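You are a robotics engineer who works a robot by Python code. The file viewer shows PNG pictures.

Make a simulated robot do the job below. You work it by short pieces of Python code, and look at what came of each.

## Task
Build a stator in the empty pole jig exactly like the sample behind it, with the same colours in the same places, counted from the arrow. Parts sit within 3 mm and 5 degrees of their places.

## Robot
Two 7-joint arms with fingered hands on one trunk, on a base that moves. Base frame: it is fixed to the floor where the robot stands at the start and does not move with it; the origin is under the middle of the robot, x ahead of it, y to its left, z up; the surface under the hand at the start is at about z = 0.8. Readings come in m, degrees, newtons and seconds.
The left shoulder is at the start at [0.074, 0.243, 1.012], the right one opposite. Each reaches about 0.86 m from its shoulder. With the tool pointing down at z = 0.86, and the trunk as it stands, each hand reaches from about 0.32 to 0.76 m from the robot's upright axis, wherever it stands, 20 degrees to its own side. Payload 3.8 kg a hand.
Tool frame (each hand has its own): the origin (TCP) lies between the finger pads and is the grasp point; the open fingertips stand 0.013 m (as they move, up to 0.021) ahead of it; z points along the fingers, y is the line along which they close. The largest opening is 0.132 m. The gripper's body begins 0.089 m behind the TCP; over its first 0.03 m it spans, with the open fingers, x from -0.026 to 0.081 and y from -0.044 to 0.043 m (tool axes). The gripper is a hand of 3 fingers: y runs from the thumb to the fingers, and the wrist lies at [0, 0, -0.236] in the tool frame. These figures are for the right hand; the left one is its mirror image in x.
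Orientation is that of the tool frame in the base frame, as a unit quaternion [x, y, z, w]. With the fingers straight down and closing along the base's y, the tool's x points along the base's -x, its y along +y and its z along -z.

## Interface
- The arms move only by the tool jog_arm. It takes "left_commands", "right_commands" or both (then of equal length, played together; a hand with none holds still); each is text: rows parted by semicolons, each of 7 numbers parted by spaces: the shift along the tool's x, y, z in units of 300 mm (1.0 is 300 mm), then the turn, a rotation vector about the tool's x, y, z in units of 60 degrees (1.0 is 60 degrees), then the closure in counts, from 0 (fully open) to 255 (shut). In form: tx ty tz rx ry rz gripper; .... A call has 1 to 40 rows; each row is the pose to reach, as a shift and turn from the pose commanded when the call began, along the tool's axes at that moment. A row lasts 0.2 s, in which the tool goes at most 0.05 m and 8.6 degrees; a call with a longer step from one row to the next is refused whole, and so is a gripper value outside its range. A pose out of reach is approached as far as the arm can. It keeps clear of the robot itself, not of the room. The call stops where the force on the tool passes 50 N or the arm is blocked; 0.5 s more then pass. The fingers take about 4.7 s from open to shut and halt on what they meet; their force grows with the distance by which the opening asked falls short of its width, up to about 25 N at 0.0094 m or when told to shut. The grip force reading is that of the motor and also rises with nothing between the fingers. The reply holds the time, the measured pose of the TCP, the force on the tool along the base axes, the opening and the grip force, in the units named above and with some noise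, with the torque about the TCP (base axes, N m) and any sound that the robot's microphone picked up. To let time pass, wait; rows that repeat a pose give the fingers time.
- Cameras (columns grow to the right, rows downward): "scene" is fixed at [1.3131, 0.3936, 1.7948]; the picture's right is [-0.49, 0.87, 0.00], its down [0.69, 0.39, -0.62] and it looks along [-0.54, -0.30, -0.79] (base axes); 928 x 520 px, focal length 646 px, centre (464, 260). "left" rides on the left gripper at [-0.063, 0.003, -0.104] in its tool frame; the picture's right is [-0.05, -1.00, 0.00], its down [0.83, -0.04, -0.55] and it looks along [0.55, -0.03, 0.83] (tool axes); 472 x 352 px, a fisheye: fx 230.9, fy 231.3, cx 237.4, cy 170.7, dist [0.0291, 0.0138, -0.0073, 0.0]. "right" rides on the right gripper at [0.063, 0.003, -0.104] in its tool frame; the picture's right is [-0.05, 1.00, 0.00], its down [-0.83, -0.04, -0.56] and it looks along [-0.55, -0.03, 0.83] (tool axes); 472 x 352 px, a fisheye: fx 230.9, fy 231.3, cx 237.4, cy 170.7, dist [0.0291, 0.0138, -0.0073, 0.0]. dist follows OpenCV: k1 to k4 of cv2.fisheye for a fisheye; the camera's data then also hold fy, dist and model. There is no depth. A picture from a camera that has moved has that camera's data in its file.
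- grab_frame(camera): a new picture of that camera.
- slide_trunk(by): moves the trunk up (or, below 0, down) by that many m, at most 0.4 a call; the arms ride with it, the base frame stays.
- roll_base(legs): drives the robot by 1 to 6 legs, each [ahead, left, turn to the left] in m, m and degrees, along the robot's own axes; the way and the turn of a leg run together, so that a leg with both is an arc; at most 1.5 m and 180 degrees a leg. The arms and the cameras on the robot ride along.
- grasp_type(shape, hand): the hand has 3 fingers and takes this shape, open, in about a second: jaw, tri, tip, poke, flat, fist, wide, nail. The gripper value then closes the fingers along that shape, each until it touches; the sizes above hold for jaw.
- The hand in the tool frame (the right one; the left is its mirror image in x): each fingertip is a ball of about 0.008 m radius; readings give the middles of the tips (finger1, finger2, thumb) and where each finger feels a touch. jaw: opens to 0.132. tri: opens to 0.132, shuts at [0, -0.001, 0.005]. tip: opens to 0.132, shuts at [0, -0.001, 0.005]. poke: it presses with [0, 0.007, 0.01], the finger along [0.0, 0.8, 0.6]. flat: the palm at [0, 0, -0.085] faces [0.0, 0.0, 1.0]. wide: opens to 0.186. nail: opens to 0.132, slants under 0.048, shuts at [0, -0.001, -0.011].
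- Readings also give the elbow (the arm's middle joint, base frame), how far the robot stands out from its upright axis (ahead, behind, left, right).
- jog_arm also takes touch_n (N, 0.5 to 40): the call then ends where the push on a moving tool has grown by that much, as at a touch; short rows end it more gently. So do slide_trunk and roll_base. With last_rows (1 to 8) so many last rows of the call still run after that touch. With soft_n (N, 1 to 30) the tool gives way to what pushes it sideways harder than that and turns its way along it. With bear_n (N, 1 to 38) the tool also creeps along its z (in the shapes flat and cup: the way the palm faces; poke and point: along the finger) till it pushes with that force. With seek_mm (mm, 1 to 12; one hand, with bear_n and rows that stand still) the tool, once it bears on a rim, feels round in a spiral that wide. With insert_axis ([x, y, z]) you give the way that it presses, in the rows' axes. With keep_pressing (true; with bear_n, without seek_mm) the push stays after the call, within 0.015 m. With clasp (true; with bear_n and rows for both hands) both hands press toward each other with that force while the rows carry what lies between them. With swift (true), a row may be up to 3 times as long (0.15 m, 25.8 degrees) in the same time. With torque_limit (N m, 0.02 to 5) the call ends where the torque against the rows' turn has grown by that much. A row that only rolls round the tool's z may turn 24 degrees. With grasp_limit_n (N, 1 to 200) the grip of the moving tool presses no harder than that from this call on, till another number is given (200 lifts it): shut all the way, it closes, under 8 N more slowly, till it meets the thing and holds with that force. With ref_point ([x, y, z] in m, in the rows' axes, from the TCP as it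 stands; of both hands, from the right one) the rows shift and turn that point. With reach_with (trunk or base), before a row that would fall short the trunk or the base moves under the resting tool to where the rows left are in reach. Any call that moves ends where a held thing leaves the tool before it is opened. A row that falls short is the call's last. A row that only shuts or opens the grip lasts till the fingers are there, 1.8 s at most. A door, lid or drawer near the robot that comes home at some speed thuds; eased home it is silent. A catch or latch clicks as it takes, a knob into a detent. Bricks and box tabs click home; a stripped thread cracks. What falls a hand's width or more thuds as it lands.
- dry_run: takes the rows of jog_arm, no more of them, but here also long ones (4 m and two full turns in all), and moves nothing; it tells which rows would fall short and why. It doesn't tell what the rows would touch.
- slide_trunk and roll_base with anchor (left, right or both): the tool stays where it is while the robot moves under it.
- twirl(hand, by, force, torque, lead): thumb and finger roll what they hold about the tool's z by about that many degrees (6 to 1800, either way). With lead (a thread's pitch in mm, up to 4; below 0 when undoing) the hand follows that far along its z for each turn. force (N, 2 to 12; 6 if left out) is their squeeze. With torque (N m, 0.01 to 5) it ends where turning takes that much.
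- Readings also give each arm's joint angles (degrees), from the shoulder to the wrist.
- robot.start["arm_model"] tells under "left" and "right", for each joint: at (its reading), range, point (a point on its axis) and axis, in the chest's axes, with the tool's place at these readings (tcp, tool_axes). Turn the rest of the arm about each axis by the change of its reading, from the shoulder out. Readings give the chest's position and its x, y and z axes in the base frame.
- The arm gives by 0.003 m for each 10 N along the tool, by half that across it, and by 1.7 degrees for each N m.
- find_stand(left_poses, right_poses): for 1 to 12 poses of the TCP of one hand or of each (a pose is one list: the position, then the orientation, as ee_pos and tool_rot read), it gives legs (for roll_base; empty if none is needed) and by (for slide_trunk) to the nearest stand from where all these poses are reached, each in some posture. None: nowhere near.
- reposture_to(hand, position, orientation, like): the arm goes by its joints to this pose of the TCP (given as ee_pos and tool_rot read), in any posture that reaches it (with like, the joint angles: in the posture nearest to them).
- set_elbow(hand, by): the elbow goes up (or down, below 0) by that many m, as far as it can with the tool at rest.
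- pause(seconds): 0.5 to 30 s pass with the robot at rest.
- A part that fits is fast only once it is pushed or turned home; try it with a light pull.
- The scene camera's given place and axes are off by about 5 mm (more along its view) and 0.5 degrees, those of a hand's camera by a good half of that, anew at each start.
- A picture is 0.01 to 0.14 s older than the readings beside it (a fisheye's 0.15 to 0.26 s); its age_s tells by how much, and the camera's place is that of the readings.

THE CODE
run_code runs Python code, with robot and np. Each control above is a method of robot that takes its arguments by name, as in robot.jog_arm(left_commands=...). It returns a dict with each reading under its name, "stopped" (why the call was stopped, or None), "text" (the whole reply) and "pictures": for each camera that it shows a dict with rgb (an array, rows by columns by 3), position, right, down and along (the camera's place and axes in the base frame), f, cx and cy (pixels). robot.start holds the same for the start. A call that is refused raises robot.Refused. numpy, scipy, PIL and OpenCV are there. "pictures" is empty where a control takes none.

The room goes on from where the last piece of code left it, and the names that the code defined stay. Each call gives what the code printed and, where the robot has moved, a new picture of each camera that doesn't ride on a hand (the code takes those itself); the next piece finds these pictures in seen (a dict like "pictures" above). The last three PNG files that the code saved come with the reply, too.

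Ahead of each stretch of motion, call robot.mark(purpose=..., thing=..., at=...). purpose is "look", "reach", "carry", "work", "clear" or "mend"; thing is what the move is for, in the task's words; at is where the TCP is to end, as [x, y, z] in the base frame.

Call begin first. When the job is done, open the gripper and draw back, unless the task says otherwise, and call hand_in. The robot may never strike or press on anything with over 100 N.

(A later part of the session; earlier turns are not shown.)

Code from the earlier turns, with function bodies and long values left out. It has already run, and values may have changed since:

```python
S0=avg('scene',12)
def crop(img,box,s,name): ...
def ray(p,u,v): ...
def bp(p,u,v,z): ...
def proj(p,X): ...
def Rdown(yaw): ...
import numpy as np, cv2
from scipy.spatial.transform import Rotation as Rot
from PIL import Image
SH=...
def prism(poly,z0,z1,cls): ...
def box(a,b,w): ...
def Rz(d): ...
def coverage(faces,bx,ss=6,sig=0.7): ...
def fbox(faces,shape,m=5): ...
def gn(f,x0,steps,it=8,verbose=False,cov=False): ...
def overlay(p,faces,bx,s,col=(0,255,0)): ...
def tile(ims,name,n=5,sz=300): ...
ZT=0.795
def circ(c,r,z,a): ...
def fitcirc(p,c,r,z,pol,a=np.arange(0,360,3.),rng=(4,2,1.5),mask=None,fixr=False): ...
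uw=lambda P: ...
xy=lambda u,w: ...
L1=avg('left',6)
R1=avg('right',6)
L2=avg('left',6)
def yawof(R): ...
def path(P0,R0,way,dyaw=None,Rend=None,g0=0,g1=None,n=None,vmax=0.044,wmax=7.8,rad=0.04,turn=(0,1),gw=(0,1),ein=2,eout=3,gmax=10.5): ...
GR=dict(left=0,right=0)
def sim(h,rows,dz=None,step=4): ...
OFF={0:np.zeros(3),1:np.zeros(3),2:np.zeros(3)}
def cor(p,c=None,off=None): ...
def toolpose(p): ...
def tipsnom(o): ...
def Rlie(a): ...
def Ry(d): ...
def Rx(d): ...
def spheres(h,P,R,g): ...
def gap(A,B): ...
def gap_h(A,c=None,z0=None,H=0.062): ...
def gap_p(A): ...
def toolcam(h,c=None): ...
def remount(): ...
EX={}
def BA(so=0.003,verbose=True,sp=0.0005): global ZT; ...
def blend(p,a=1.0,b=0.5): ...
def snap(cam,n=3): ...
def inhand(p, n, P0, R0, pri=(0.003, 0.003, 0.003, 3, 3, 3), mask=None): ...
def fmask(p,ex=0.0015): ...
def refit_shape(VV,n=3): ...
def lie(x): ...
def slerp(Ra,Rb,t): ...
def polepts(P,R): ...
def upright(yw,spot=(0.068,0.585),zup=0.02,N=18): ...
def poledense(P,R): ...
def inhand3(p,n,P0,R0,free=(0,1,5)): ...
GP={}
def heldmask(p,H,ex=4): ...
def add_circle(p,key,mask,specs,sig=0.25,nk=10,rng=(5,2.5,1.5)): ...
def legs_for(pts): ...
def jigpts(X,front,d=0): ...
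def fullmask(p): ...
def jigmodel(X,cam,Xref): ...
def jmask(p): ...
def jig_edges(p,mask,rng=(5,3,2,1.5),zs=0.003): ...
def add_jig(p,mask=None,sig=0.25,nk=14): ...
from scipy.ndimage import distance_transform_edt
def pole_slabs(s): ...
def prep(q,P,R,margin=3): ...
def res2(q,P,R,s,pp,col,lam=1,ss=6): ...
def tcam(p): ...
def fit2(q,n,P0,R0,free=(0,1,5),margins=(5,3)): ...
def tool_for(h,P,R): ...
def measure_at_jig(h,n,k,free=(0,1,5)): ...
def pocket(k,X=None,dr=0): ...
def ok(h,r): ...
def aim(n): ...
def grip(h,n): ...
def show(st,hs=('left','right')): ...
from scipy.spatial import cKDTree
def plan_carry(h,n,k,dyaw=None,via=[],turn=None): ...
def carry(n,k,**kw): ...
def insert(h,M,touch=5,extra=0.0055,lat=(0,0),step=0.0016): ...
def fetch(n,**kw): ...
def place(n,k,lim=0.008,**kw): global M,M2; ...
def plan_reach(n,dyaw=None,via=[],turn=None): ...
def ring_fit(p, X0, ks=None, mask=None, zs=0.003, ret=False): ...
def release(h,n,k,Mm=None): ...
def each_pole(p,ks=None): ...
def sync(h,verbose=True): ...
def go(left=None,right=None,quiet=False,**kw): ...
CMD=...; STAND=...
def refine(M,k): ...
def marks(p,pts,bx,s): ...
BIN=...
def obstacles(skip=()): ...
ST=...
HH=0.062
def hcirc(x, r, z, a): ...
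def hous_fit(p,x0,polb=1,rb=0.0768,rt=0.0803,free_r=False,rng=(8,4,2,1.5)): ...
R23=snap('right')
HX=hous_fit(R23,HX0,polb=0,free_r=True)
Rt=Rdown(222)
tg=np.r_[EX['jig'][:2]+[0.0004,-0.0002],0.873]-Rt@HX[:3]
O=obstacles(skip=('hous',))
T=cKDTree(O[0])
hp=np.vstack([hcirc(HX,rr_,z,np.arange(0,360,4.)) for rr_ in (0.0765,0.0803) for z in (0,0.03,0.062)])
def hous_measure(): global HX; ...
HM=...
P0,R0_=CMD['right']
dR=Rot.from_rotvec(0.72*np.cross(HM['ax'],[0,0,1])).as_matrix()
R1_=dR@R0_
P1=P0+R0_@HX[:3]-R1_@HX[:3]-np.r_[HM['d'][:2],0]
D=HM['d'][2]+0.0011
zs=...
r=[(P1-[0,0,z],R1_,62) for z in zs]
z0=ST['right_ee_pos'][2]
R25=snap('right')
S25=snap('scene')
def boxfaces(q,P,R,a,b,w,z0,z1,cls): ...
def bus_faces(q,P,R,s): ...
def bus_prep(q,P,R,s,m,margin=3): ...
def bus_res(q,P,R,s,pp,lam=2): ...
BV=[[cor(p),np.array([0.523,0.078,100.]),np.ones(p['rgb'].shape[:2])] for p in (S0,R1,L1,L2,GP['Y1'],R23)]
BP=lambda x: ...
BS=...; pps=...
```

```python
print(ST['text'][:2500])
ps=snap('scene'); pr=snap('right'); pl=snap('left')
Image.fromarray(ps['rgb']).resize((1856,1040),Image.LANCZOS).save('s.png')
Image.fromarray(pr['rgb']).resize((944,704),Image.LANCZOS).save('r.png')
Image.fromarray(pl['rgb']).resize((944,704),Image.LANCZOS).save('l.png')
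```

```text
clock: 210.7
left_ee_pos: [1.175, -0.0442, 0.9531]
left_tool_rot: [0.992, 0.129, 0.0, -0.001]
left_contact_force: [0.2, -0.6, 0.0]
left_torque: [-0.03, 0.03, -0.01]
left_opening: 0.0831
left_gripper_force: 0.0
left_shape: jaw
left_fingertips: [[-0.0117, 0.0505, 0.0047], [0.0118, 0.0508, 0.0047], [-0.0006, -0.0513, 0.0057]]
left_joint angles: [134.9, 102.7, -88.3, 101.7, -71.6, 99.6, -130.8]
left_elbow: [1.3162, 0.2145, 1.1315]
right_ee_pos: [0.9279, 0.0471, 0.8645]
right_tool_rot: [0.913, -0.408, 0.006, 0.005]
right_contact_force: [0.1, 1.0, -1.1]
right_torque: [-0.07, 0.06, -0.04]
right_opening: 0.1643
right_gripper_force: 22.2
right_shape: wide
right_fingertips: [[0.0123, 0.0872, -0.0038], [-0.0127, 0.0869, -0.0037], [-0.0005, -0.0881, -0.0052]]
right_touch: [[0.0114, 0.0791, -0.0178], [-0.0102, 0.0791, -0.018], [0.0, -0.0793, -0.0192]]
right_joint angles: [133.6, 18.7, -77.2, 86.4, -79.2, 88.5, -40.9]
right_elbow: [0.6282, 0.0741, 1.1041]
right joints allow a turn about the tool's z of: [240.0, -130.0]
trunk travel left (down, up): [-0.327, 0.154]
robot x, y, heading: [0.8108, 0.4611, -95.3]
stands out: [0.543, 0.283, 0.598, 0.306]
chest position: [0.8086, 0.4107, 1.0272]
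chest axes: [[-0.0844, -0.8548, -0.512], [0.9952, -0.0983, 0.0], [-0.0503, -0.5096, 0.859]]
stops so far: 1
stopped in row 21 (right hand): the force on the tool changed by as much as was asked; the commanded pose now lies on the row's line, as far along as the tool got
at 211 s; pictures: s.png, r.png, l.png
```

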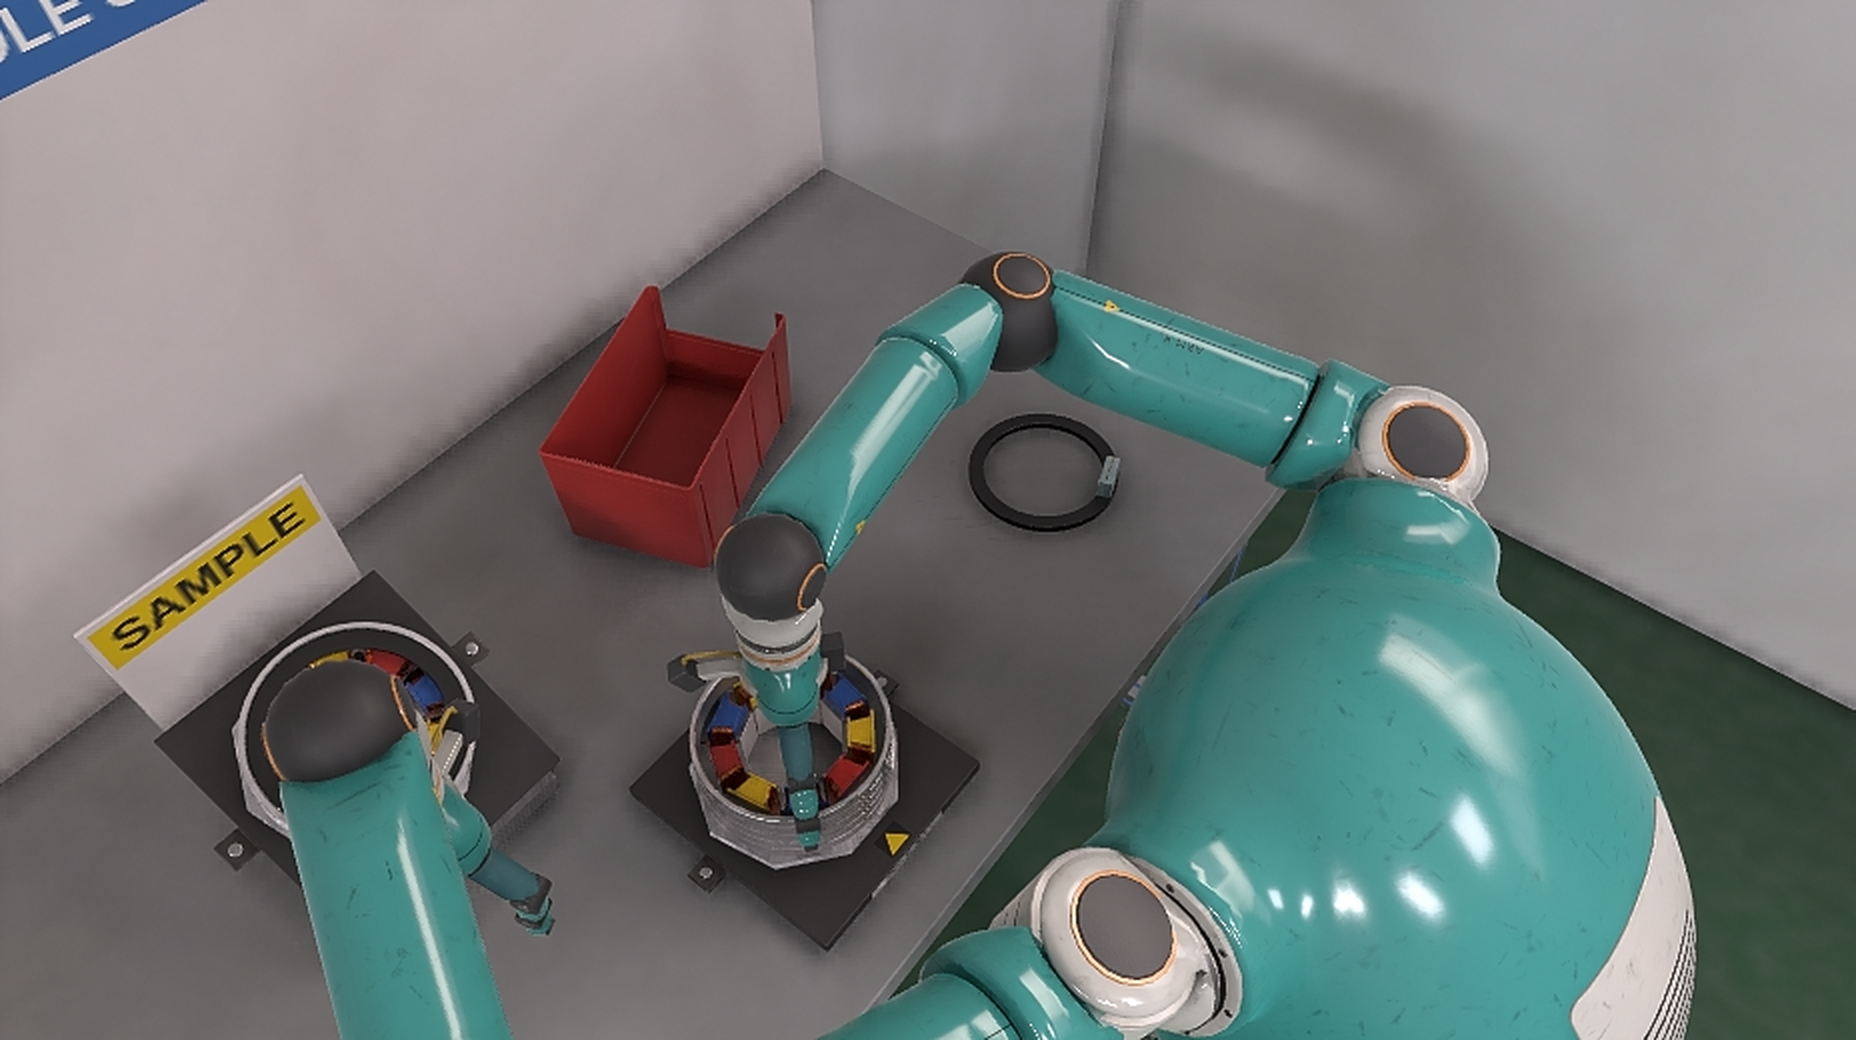

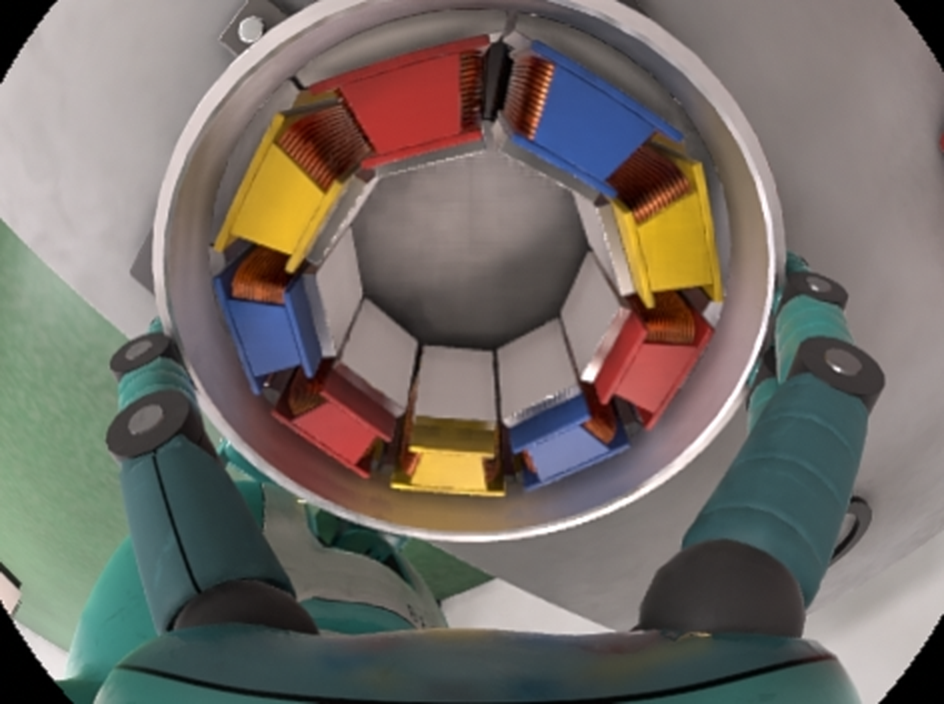

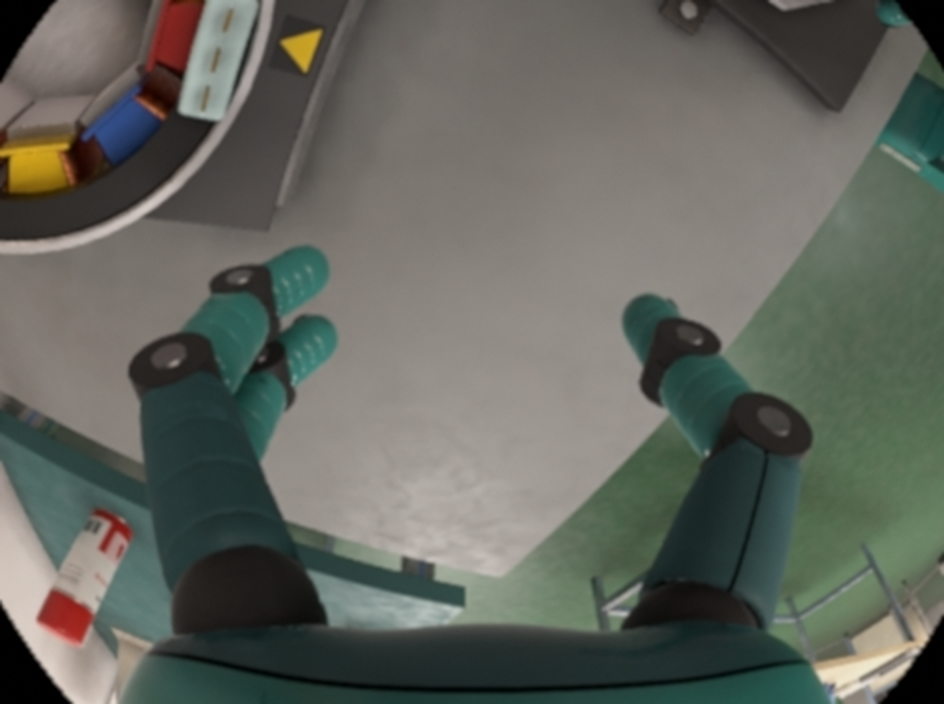

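```python
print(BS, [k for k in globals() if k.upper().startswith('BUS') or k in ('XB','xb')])
h='right'
P0,R0=CMD[h]; print(P0,yawof(R0),GR)
BC=np.array([0.525,0.076]); BH=101.3
rc=(BS[3]+BS[4])/2
G=np.r_[BC+rc*np.array([np.cos(np.radians(BH)),np.sin(np.radians(BH))]),ZT+0.068]
print(G,uw(G))
r0=[(P0,R0,0)]
r1=path(P0,R0,[P0+[0,0,0.075],G+[0.05,-0.01,0.065],G],Rend=Rdown(BH+180),g0=0,g1=200,gw=(0.16,1),turn=(0.12,0.92),rad=[0.03,0.05])
rows=r0+r1+[r1[-1]]*2
print(len(rows),ok(h,rows)); sim(h,rows,step=3)
for P,R,g in rows[:12]: print((P-P0).round(4),round(yawof(R),1),round(g))
print(min(gap(spheres(h,P,R,0),(BIN,np.zeros(len(BIN)))) for P,R,g in rows))
```

```text
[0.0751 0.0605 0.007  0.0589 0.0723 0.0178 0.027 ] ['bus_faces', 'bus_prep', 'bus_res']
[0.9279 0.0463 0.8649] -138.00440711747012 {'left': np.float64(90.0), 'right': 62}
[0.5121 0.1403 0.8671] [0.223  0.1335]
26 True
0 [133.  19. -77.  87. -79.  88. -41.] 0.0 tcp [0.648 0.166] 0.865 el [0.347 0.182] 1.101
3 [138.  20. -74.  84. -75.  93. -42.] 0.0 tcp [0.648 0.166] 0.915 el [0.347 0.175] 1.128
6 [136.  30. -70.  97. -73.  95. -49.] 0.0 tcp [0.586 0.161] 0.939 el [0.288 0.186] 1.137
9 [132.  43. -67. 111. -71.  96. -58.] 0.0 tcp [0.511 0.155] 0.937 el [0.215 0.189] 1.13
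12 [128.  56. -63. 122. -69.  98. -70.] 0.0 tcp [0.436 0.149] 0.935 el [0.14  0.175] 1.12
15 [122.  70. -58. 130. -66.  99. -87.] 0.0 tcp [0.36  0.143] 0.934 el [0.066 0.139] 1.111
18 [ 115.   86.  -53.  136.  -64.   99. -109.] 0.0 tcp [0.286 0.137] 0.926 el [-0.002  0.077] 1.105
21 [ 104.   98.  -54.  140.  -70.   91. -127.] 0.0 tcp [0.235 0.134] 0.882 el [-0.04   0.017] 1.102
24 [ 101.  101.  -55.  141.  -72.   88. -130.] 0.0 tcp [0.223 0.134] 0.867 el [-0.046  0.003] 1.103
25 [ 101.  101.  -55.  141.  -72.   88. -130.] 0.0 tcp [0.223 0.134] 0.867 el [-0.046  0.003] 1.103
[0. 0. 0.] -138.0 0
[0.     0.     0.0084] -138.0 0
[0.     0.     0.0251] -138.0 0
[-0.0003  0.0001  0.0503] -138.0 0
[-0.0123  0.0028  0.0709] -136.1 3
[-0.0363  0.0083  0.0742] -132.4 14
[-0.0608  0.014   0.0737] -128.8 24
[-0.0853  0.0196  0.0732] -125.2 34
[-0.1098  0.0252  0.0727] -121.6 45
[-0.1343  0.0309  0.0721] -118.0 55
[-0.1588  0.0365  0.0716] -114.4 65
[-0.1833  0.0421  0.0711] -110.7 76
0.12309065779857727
at 211 s; pictures: scene
```

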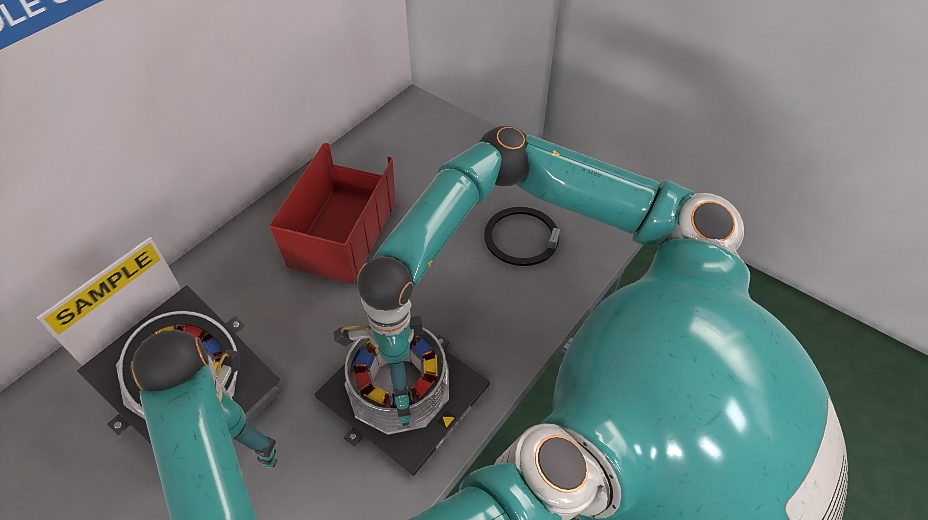

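```python
Gg=G.copy(); Gg[2]=ZT+0.026
test=rows+path(G,Rdown(BH+180),[Gg],g0=200)
assert ok(h,test)
robot.mark(purpose='clear',thing='housing',at=[float(v) for v in P0])
go(right=r0)
print(ST['right_opening'],ST['right_touch'] if 'right_touch' in ST else None)
assert ST['right_opening']>0.178
P0,R0=CMD[h]
r1=path(P0,R0,[P0+[0,0,0.075],G+[0.05,-0.01,0.065],G],Rend=Rdown(BH+180),g0=0,g1=200,gw=(0.16,1),turn=(0.12,0.92),rad=[0.03,0.05])
robot.mark(purpose='reach',thing='bus ring',at=[float(v) for v in Gg])
go(right=r1+[r1[-1]]*2)
print(ST['text'][380:1400])
pr=snap('right'); Image.fromarray(pr['rgb']).resize((1416,1056),Image.LANCZOS).save('r.png')
ps=snap('scene'); crop(ps['rgb'],(300,290,500,480),5,'s.png')
```

```text
right 1 rows; err mm [ 0.1  0.9 -0.4] deg [ 0.26  0.02 -0.15]
t 212.0 stopped None
  right [0.928, 0.0472, 0.8645] yaw 221.84 tilt [ 0.55 -0.75] F [0.13, 0.04, -0.52] T [0.01, -0.01, -0.04] open 0.1854 grip 0.1 
     q [133.5, 18.7, -77.1, 86.4, -79.1, 88.5, -41.0] elbow uw [0.348 0.182] 1.1041
0.1854 None
right 25 rows; err mm [0.5 1.  0.8] deg [ 0.23  0.02 -0.16]
t 217.5 stopped None
  right [0.5126, 0.1413, 0.8679] yaw 281.14 tilt [-0.02  0.23] F [0.04, 0.16, 0.1] T [0.04, 0.03, 0.02] open 0.0398 grip 0.2 
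     q [100.4, 100.4, -53.5, 140.5, -71.8, 89.1, -129.5] elbow uw [-0.044  0.007] 1.1025
.0, 102.7, -88.3, 101.6, -71.6, 99.7, -130.8]
left_elbow: [1.3168, 0.2145, 1.13]
right_ee_pos: [0.5126, 0.1413, 0.8679]
right_tool_rot: [0.995, 0.097, 0.0, -0.002]
right_contact_force: [-1.0, 0.4, 0.8]
right_mean force: [0.04, 0.16, 0.1]
right_torque: [0.04, 0.03, 0.02]
right_opening: 0.0398
right_gripper_force: 0.2
right_shape: wide
right_fingertips: [[0.0124, 0.0283, 0.0062], [-0.0122, 0.0286, 0.0067], [0.0003, -0.0274, 0.0033]]
right_joint angles: [100.4, 100.4, -53.5, 140.5, -71.8, 89.1, -129.5]
right_elbow: [0.2665, 0.305, 1.1025]
right joints allow a turn about the tool's z of: [300.0, -40.0]
trunk travel left (down, up): [-0.327, 0.154]
robot x, y, heading: [0.8107, 0.4611, -95.3]
stands out: [0.543, 0.283, 0.598, 0.597]
chest position: [0.8085, 0.4107, 1.0268]
chest axes: [[-0.0844, -0.8546, -0.5124], [0.9952, -0.0983, 0.0], [-0.0504, -0.51, 0.8587]]
stops so far: 1
at 217 s; pictures: scene, r.png, s.png
```

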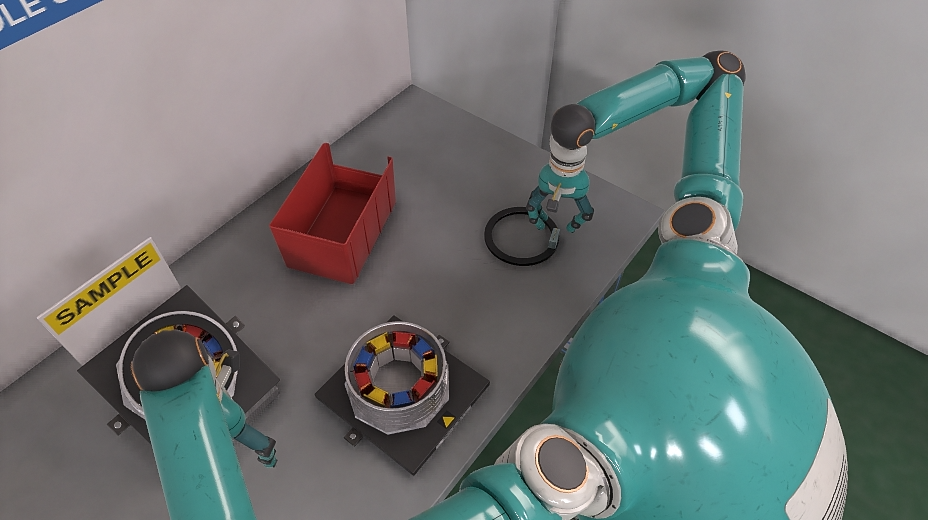

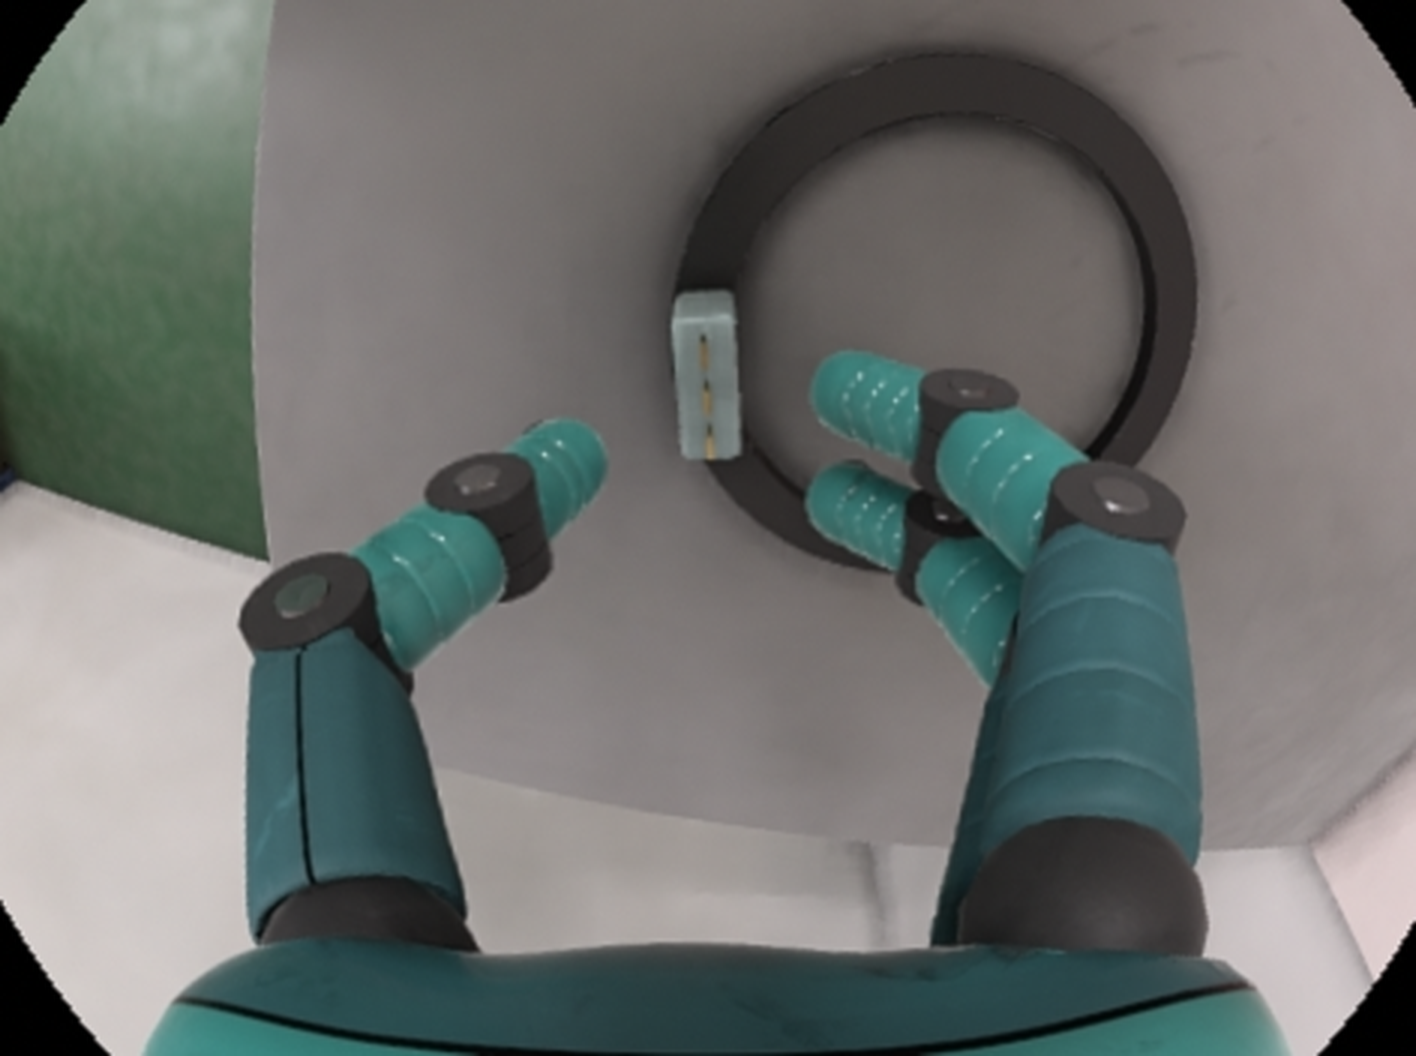

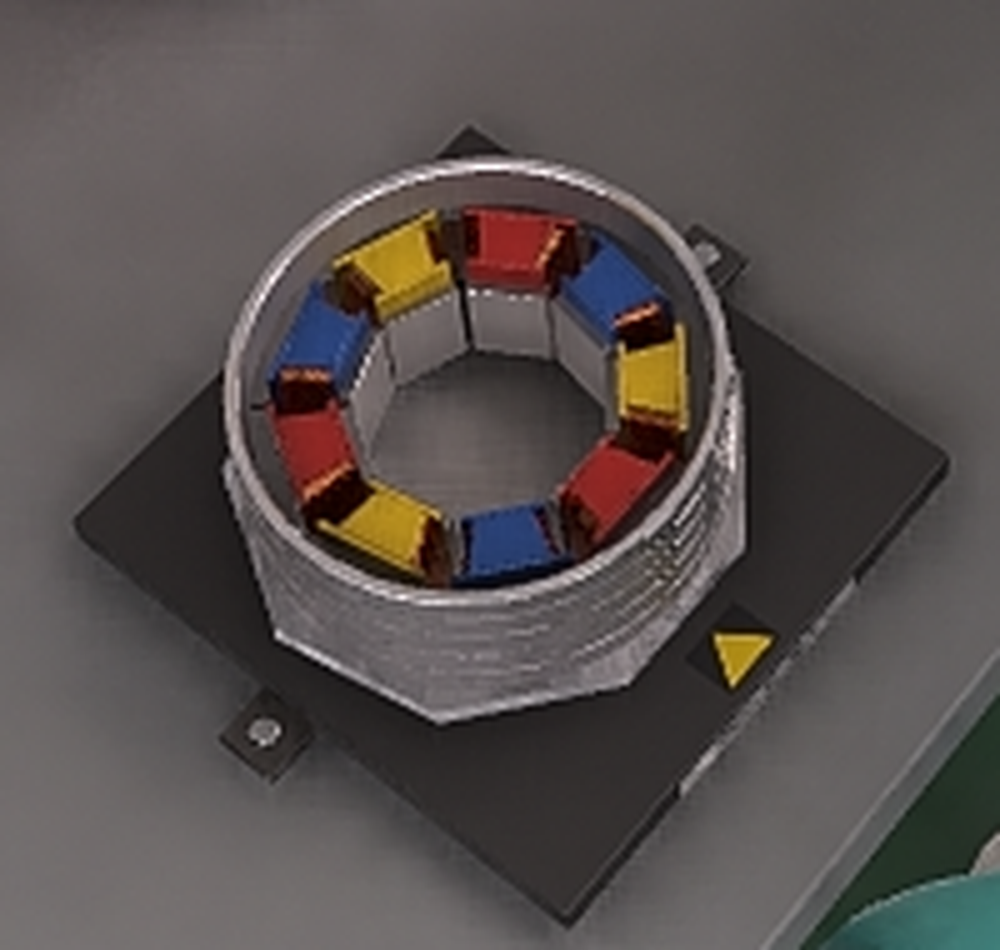

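```python
PB0=pr
q=cor(pr); m=fmask(pr,0.003)
x=np.array([0.525,0.076,101.3])
for mg in (6,3):
    pp=bus_prep(q,*BP(x),BS,m,mg)
    f=lambda x:bus_res(q,*BP(x),BS,pp)
    x,_=gn(f,x,[3e-4,3e-4,0.3]); print(x,np.mean(f(x)**2))
# free shape
y=np.r_[x,BS]
pp=bus_prep(q,*BP(x),BS,m,3)
f=lambda y:np.r_[bus_res(q,*BP(y),y[3:],pp),(y[3:]-BS)*3e4]
y,_=gn(f,y,[3e-4,3e-4,0.3]+[3e-4]*7); print(y[:3],(y[3:]*1000).round(2),np.mean(f(y)**2))
Pt,Rt=toolpose(pr); print('tool',Pt,yawof(Rt),CMD[h][0],yawof(CMD[h][1]))
im=overlay(q,bus_faces(q,*BP(x),BS),(200,0,420,200),5)
(im if isinstance(im,Image.Image) else Image.fromarray(im)).save('o.png')
print(OFF,STAND)
```

```text
[  0.525    0.0765 103.6167] 59.30041191140299
[  0.5248   0.0765 103.5459] 42.05081736679215
[  0.5235   0.0761 101.8233] [76.35 61.41  6.62 59.21 73.28 17.13 29.56] 29.916461239955087
tool [0.5129 0.1415 0.8683] -78.88160449597343 [0.5122 0.1411 0.8671] -78.70005567684731
{0: array([ 0.0007,  0.0004, -0.0704]), 1: array([ 0.0016,  0.0005, -0.0611]), 2: array([0.0002, 0.0001, 0.0116]), 3: array([0., 0., 0.]), 4: array([0., 0., 0.])} 4
at 217 s; pictures: o.png
```

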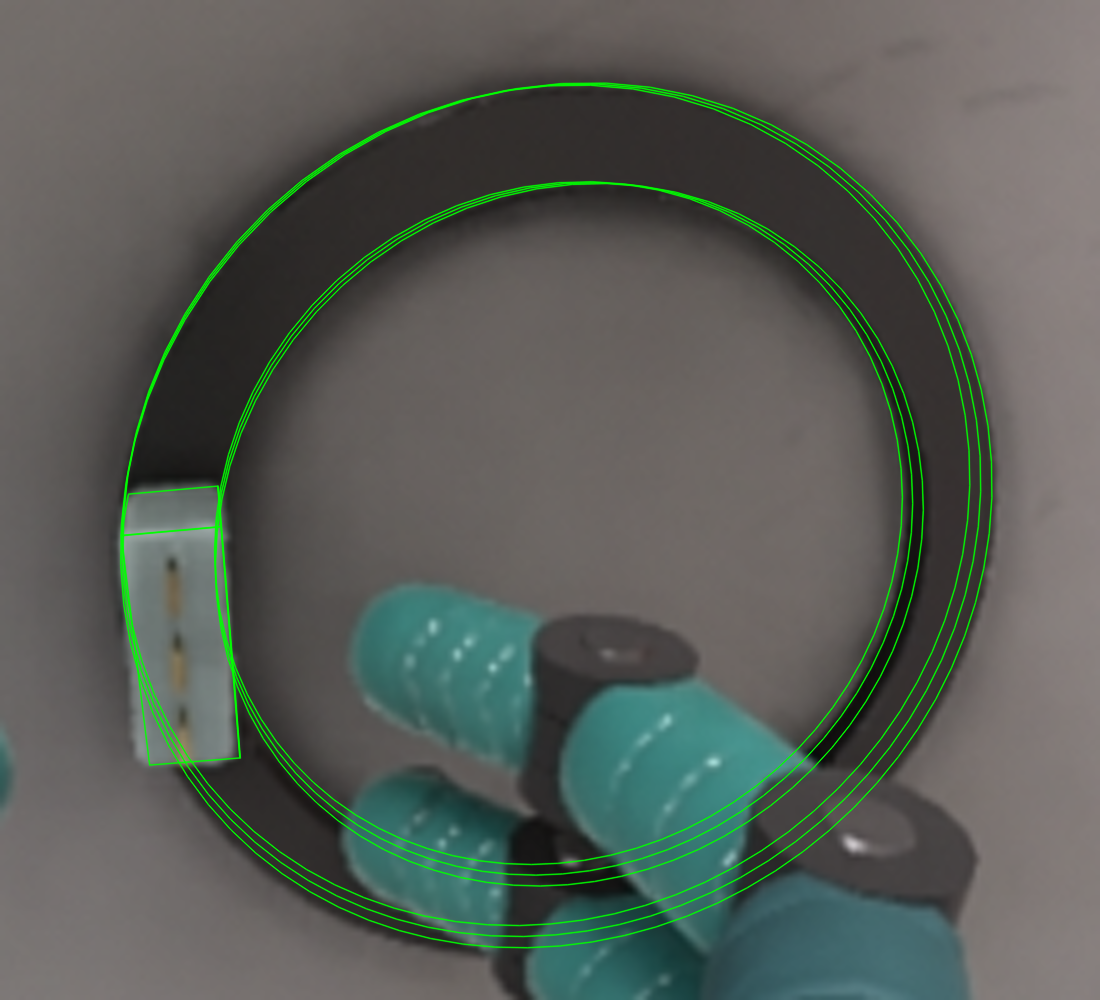

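```python
qt=tcam(pr)
def TP(x):  # ring pose in tool frame: x y z, rotvec (deg) about nominal
    R0_=np.array([[0,-1,0],[-1,0,0],[0,0,-1.]])  # ring x = -tool y, ring z = -tool z
    return x[:3],Rot.from_rotvec(np.radians(x[3:6])).as_matrix()@R0_
Pb,Rb=BP(y); x0=np.r_[Rt.T@(Pb-Pt),np.degrees(Rot.from_matrix(Rt.T@Rb@TP(np.zeros(6))[1].T).as_rotvec())]; print(x0)
for wt in (30,300):
    z=np.r_[x0,BS]; z[2]-=0.002
    for mg in (5,3):
        pp=bus_prep(qt,*TP(z),z[6:],m,mg)
        f=lambda z:np.r_[bus_res(qt,*TP(z),z[6:],pp),(z[6:]-BS)*np.array([1e6,1e4,3e4,1e4,1e4,1e4,1e4]),(z[3:5]-x0[3:5])*wt]
        z,_=gn(f,z,[3e-4]*3+[0.3]*3+[3e-4]*7)
    print(wt,(z[:3]*1000).round(1),z[3:6].round(2),(z[6:]*1000).round(2),np.mean(f(z)**2))
    P_,R_=TP(z); print('  conn top centre in tool',((P_+R_@[(z[9]+z[10])/2,0,z[12]])*1000).round(1))
im=overlay(qt,bus_faces(qt,*TP(z),z[6:]),(200,0,420,200),5)
(im if isinstance(im,Image.Image) else Image.fromarray(im)).save('o.png')
crop(pr['rgb'],(205,80,270,170),12,'c.png')
crop(ps['rgb'],(475,190,600,280),9,'s.png')
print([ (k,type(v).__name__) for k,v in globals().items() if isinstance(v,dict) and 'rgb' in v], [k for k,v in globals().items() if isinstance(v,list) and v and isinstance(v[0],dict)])
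```

```text
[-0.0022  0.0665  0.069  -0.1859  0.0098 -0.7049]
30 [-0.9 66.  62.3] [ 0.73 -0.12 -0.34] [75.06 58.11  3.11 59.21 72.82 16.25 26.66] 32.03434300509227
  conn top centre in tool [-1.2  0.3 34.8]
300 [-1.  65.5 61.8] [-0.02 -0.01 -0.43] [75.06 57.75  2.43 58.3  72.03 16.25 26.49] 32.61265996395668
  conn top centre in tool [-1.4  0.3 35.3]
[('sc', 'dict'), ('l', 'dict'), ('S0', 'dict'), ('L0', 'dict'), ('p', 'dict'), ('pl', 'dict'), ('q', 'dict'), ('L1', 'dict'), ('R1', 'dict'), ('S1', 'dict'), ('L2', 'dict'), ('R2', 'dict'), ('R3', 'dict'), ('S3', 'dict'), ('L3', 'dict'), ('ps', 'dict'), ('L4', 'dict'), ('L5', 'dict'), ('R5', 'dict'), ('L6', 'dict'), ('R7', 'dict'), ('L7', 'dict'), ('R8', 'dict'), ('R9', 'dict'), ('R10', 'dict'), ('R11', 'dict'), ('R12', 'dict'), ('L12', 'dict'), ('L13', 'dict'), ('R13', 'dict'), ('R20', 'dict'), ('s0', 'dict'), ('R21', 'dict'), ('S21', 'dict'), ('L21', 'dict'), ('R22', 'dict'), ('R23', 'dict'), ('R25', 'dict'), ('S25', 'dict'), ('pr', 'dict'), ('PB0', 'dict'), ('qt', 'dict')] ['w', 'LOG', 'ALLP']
at 217 s; pictures: o.png, c.png, s.png
```

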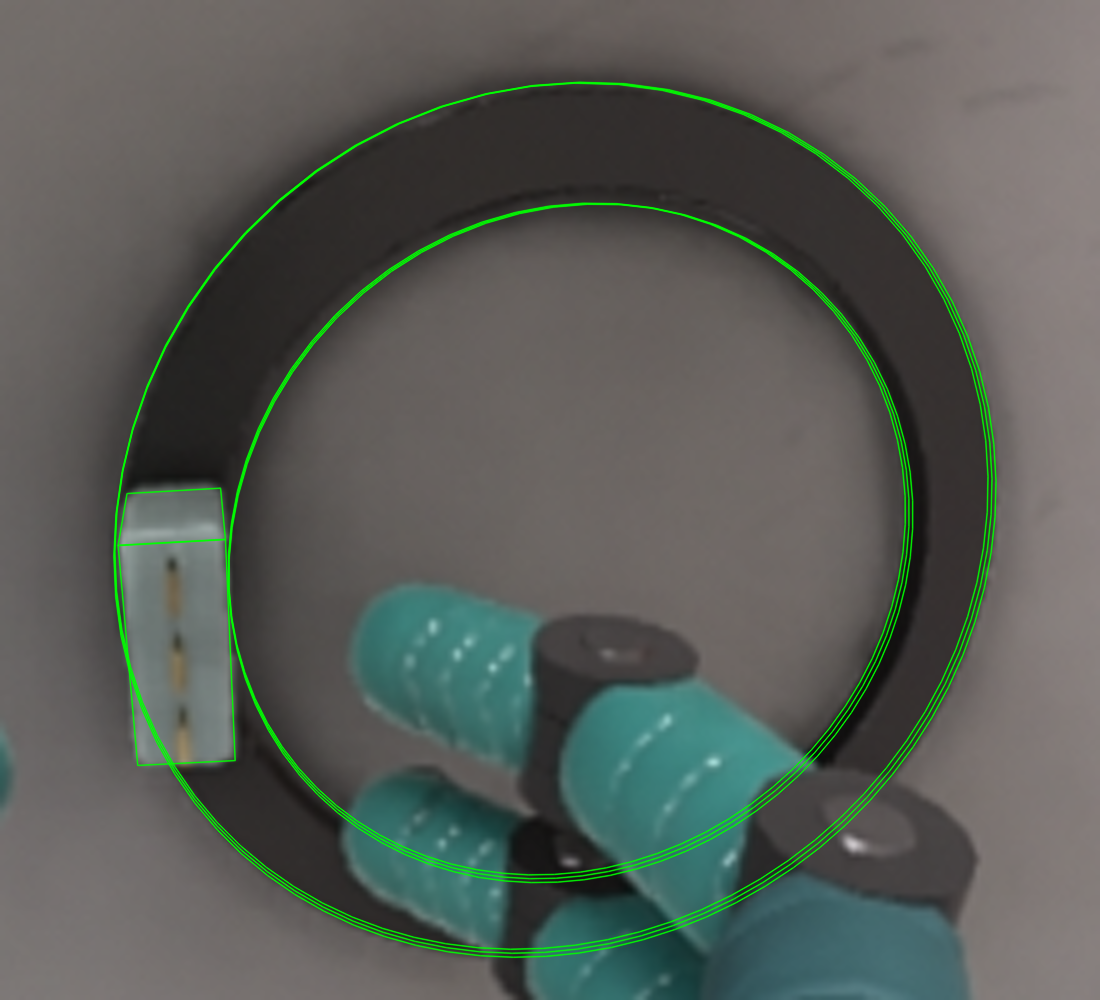

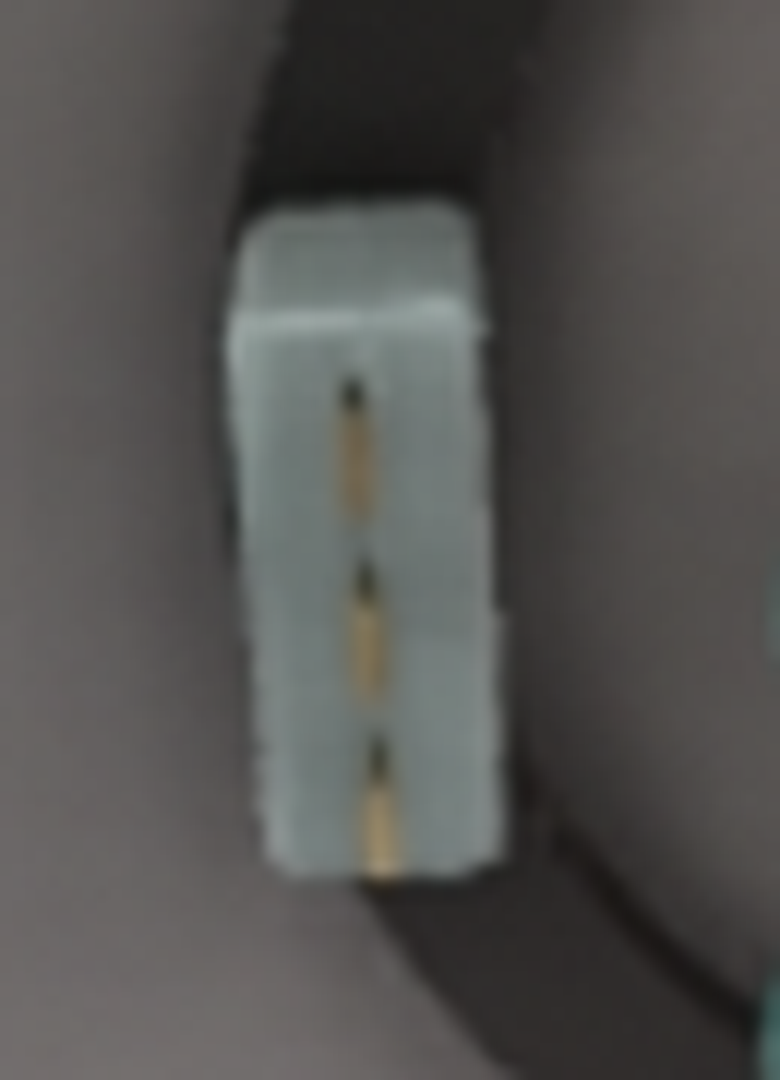

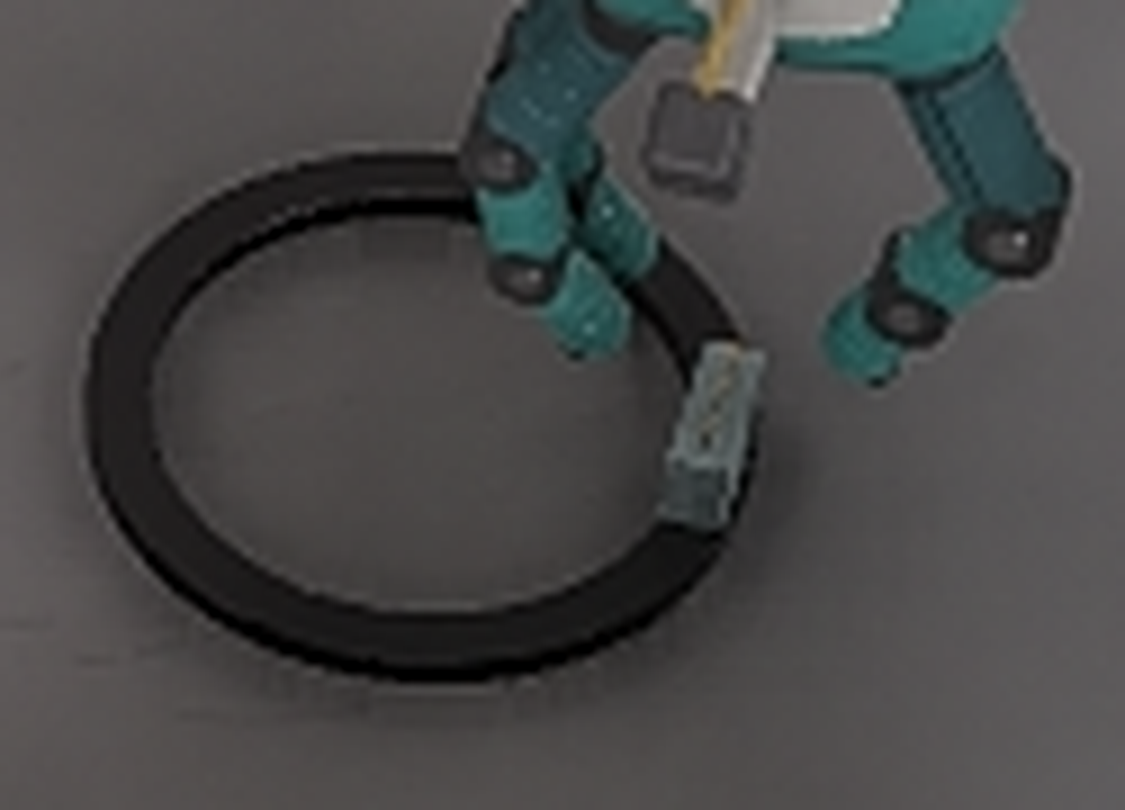

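```python
qs=cor(ps); q=cor(pr)
def tri(obs):
    A=np.zeros((3,3)); b=np.zeros(3)
    for c,u,v in obs:
        d=ray(c,u,v); d=d/np.linalg.norm(d); M=np.eye(3)-np.outer(d,d); w=1/np.linalg.norm(c['position']-[0.51,0.14,0.82])**2*c['f']**2; A+=w*M; b+=w*M@c['position']
    return np.linalg.solve(A,b)
H_=lambda a,b:(q,205+a/12,80+b/12); S_=lambda a,b:(qs,475+a/9,190+b/9)
for n,a,b in (('near base',H_(358,200),S_(697,522)),('near top',H_(355,316),S_(697,462)),('far top',H_(388,877),S_(732,346))):
    X=tri([a,b]); print(n,X,round((X[2]-ZT)*1000,1),proj(qs,X)-b[1:])
B=bp(*H_(358,200),ZT+0.007)
for zz in (0.024,0.026,0.028,0.030):
    print(zz,((Rt.T@(bp(*H_(355,316),ZT+zz)-Pt))*1000).round(1),((Rt.T@(bp(*H_(388,877),ZT+zz)-Pt))*1000).round(1),((Rt.T@(B-Pt))*1000).round(1))
# rim in the scene picture
J=EX['jig']
for zr in (0.882,0.884,0.886,0.888):
    print(zr,[ (fitcirc(qs,J[:2],r,zr,pol,a=aa,rng=(2,1.5))) for r,pol,aa in ((0.081,1,np.arange(110,320,3.)),(0.077,-1,np.arange(0,360,3.)))])
print(J[:4],SH['H'])
```

```text
near base [0.5289 0.1446 0.8103] 11.2 [-0.5428 -0.0165]
near top [0.5277 0.1441 0.8293] 30.2 [ 0.5154 -0.0017]
far top [0.4937 0.1373 0.83  ] 30.9 [ 0.7906 -0.1579]
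0.024 [13.   0.1 45.2] [-23.7   0.2  45.2] [15.1  0.2 62.2]
0.026 [13.7  0.2 43.2] [-22.5   0.2  43.2] [15.1  0.2 62.2]
0.028 [14.3  0.2 41.2] [-21.4   0.3  41.2] [15.1  0.2 62.2]
0.03 [15.   0.3 39.2] [-20.3   0.3  39.2] [15.1  0.2 62.2]
0.882 [(array([0.927 , 0.0464, 0.0828]), np.int64(65), np.float64(0.16)), (array([0.9278, 0.0469, 0.0804]), np.int64(119), np.float64(0.21))]
0.884 [(array([0.9278, 0.0471, 0.0826]), np.int64(67), np.float64(0.16)), (array([0.9286, 0.0476, 0.0802]), np.int64(120), np.float64(0.22))]
0.886 [(array([0.9286, 0.0479, 0.0824]), np.int64(66), np.float64(0.16)), (array([0.9295, 0.0485, 0.08  ]), np.int64(120), np.float64(0.21))]
0.888 [(array([0.9295, 0.0486, 0.0823]), np.int64(66), np.float64(0.15)), (array([0.9263, 0.047 , 0.0759]), np.int64(89), np.float64(0.74))]
[ 0.928   0.0468  0.8219 81.8587] 0.0600330013749388
at 217 s; pictures: none, as the robot has not moved
```

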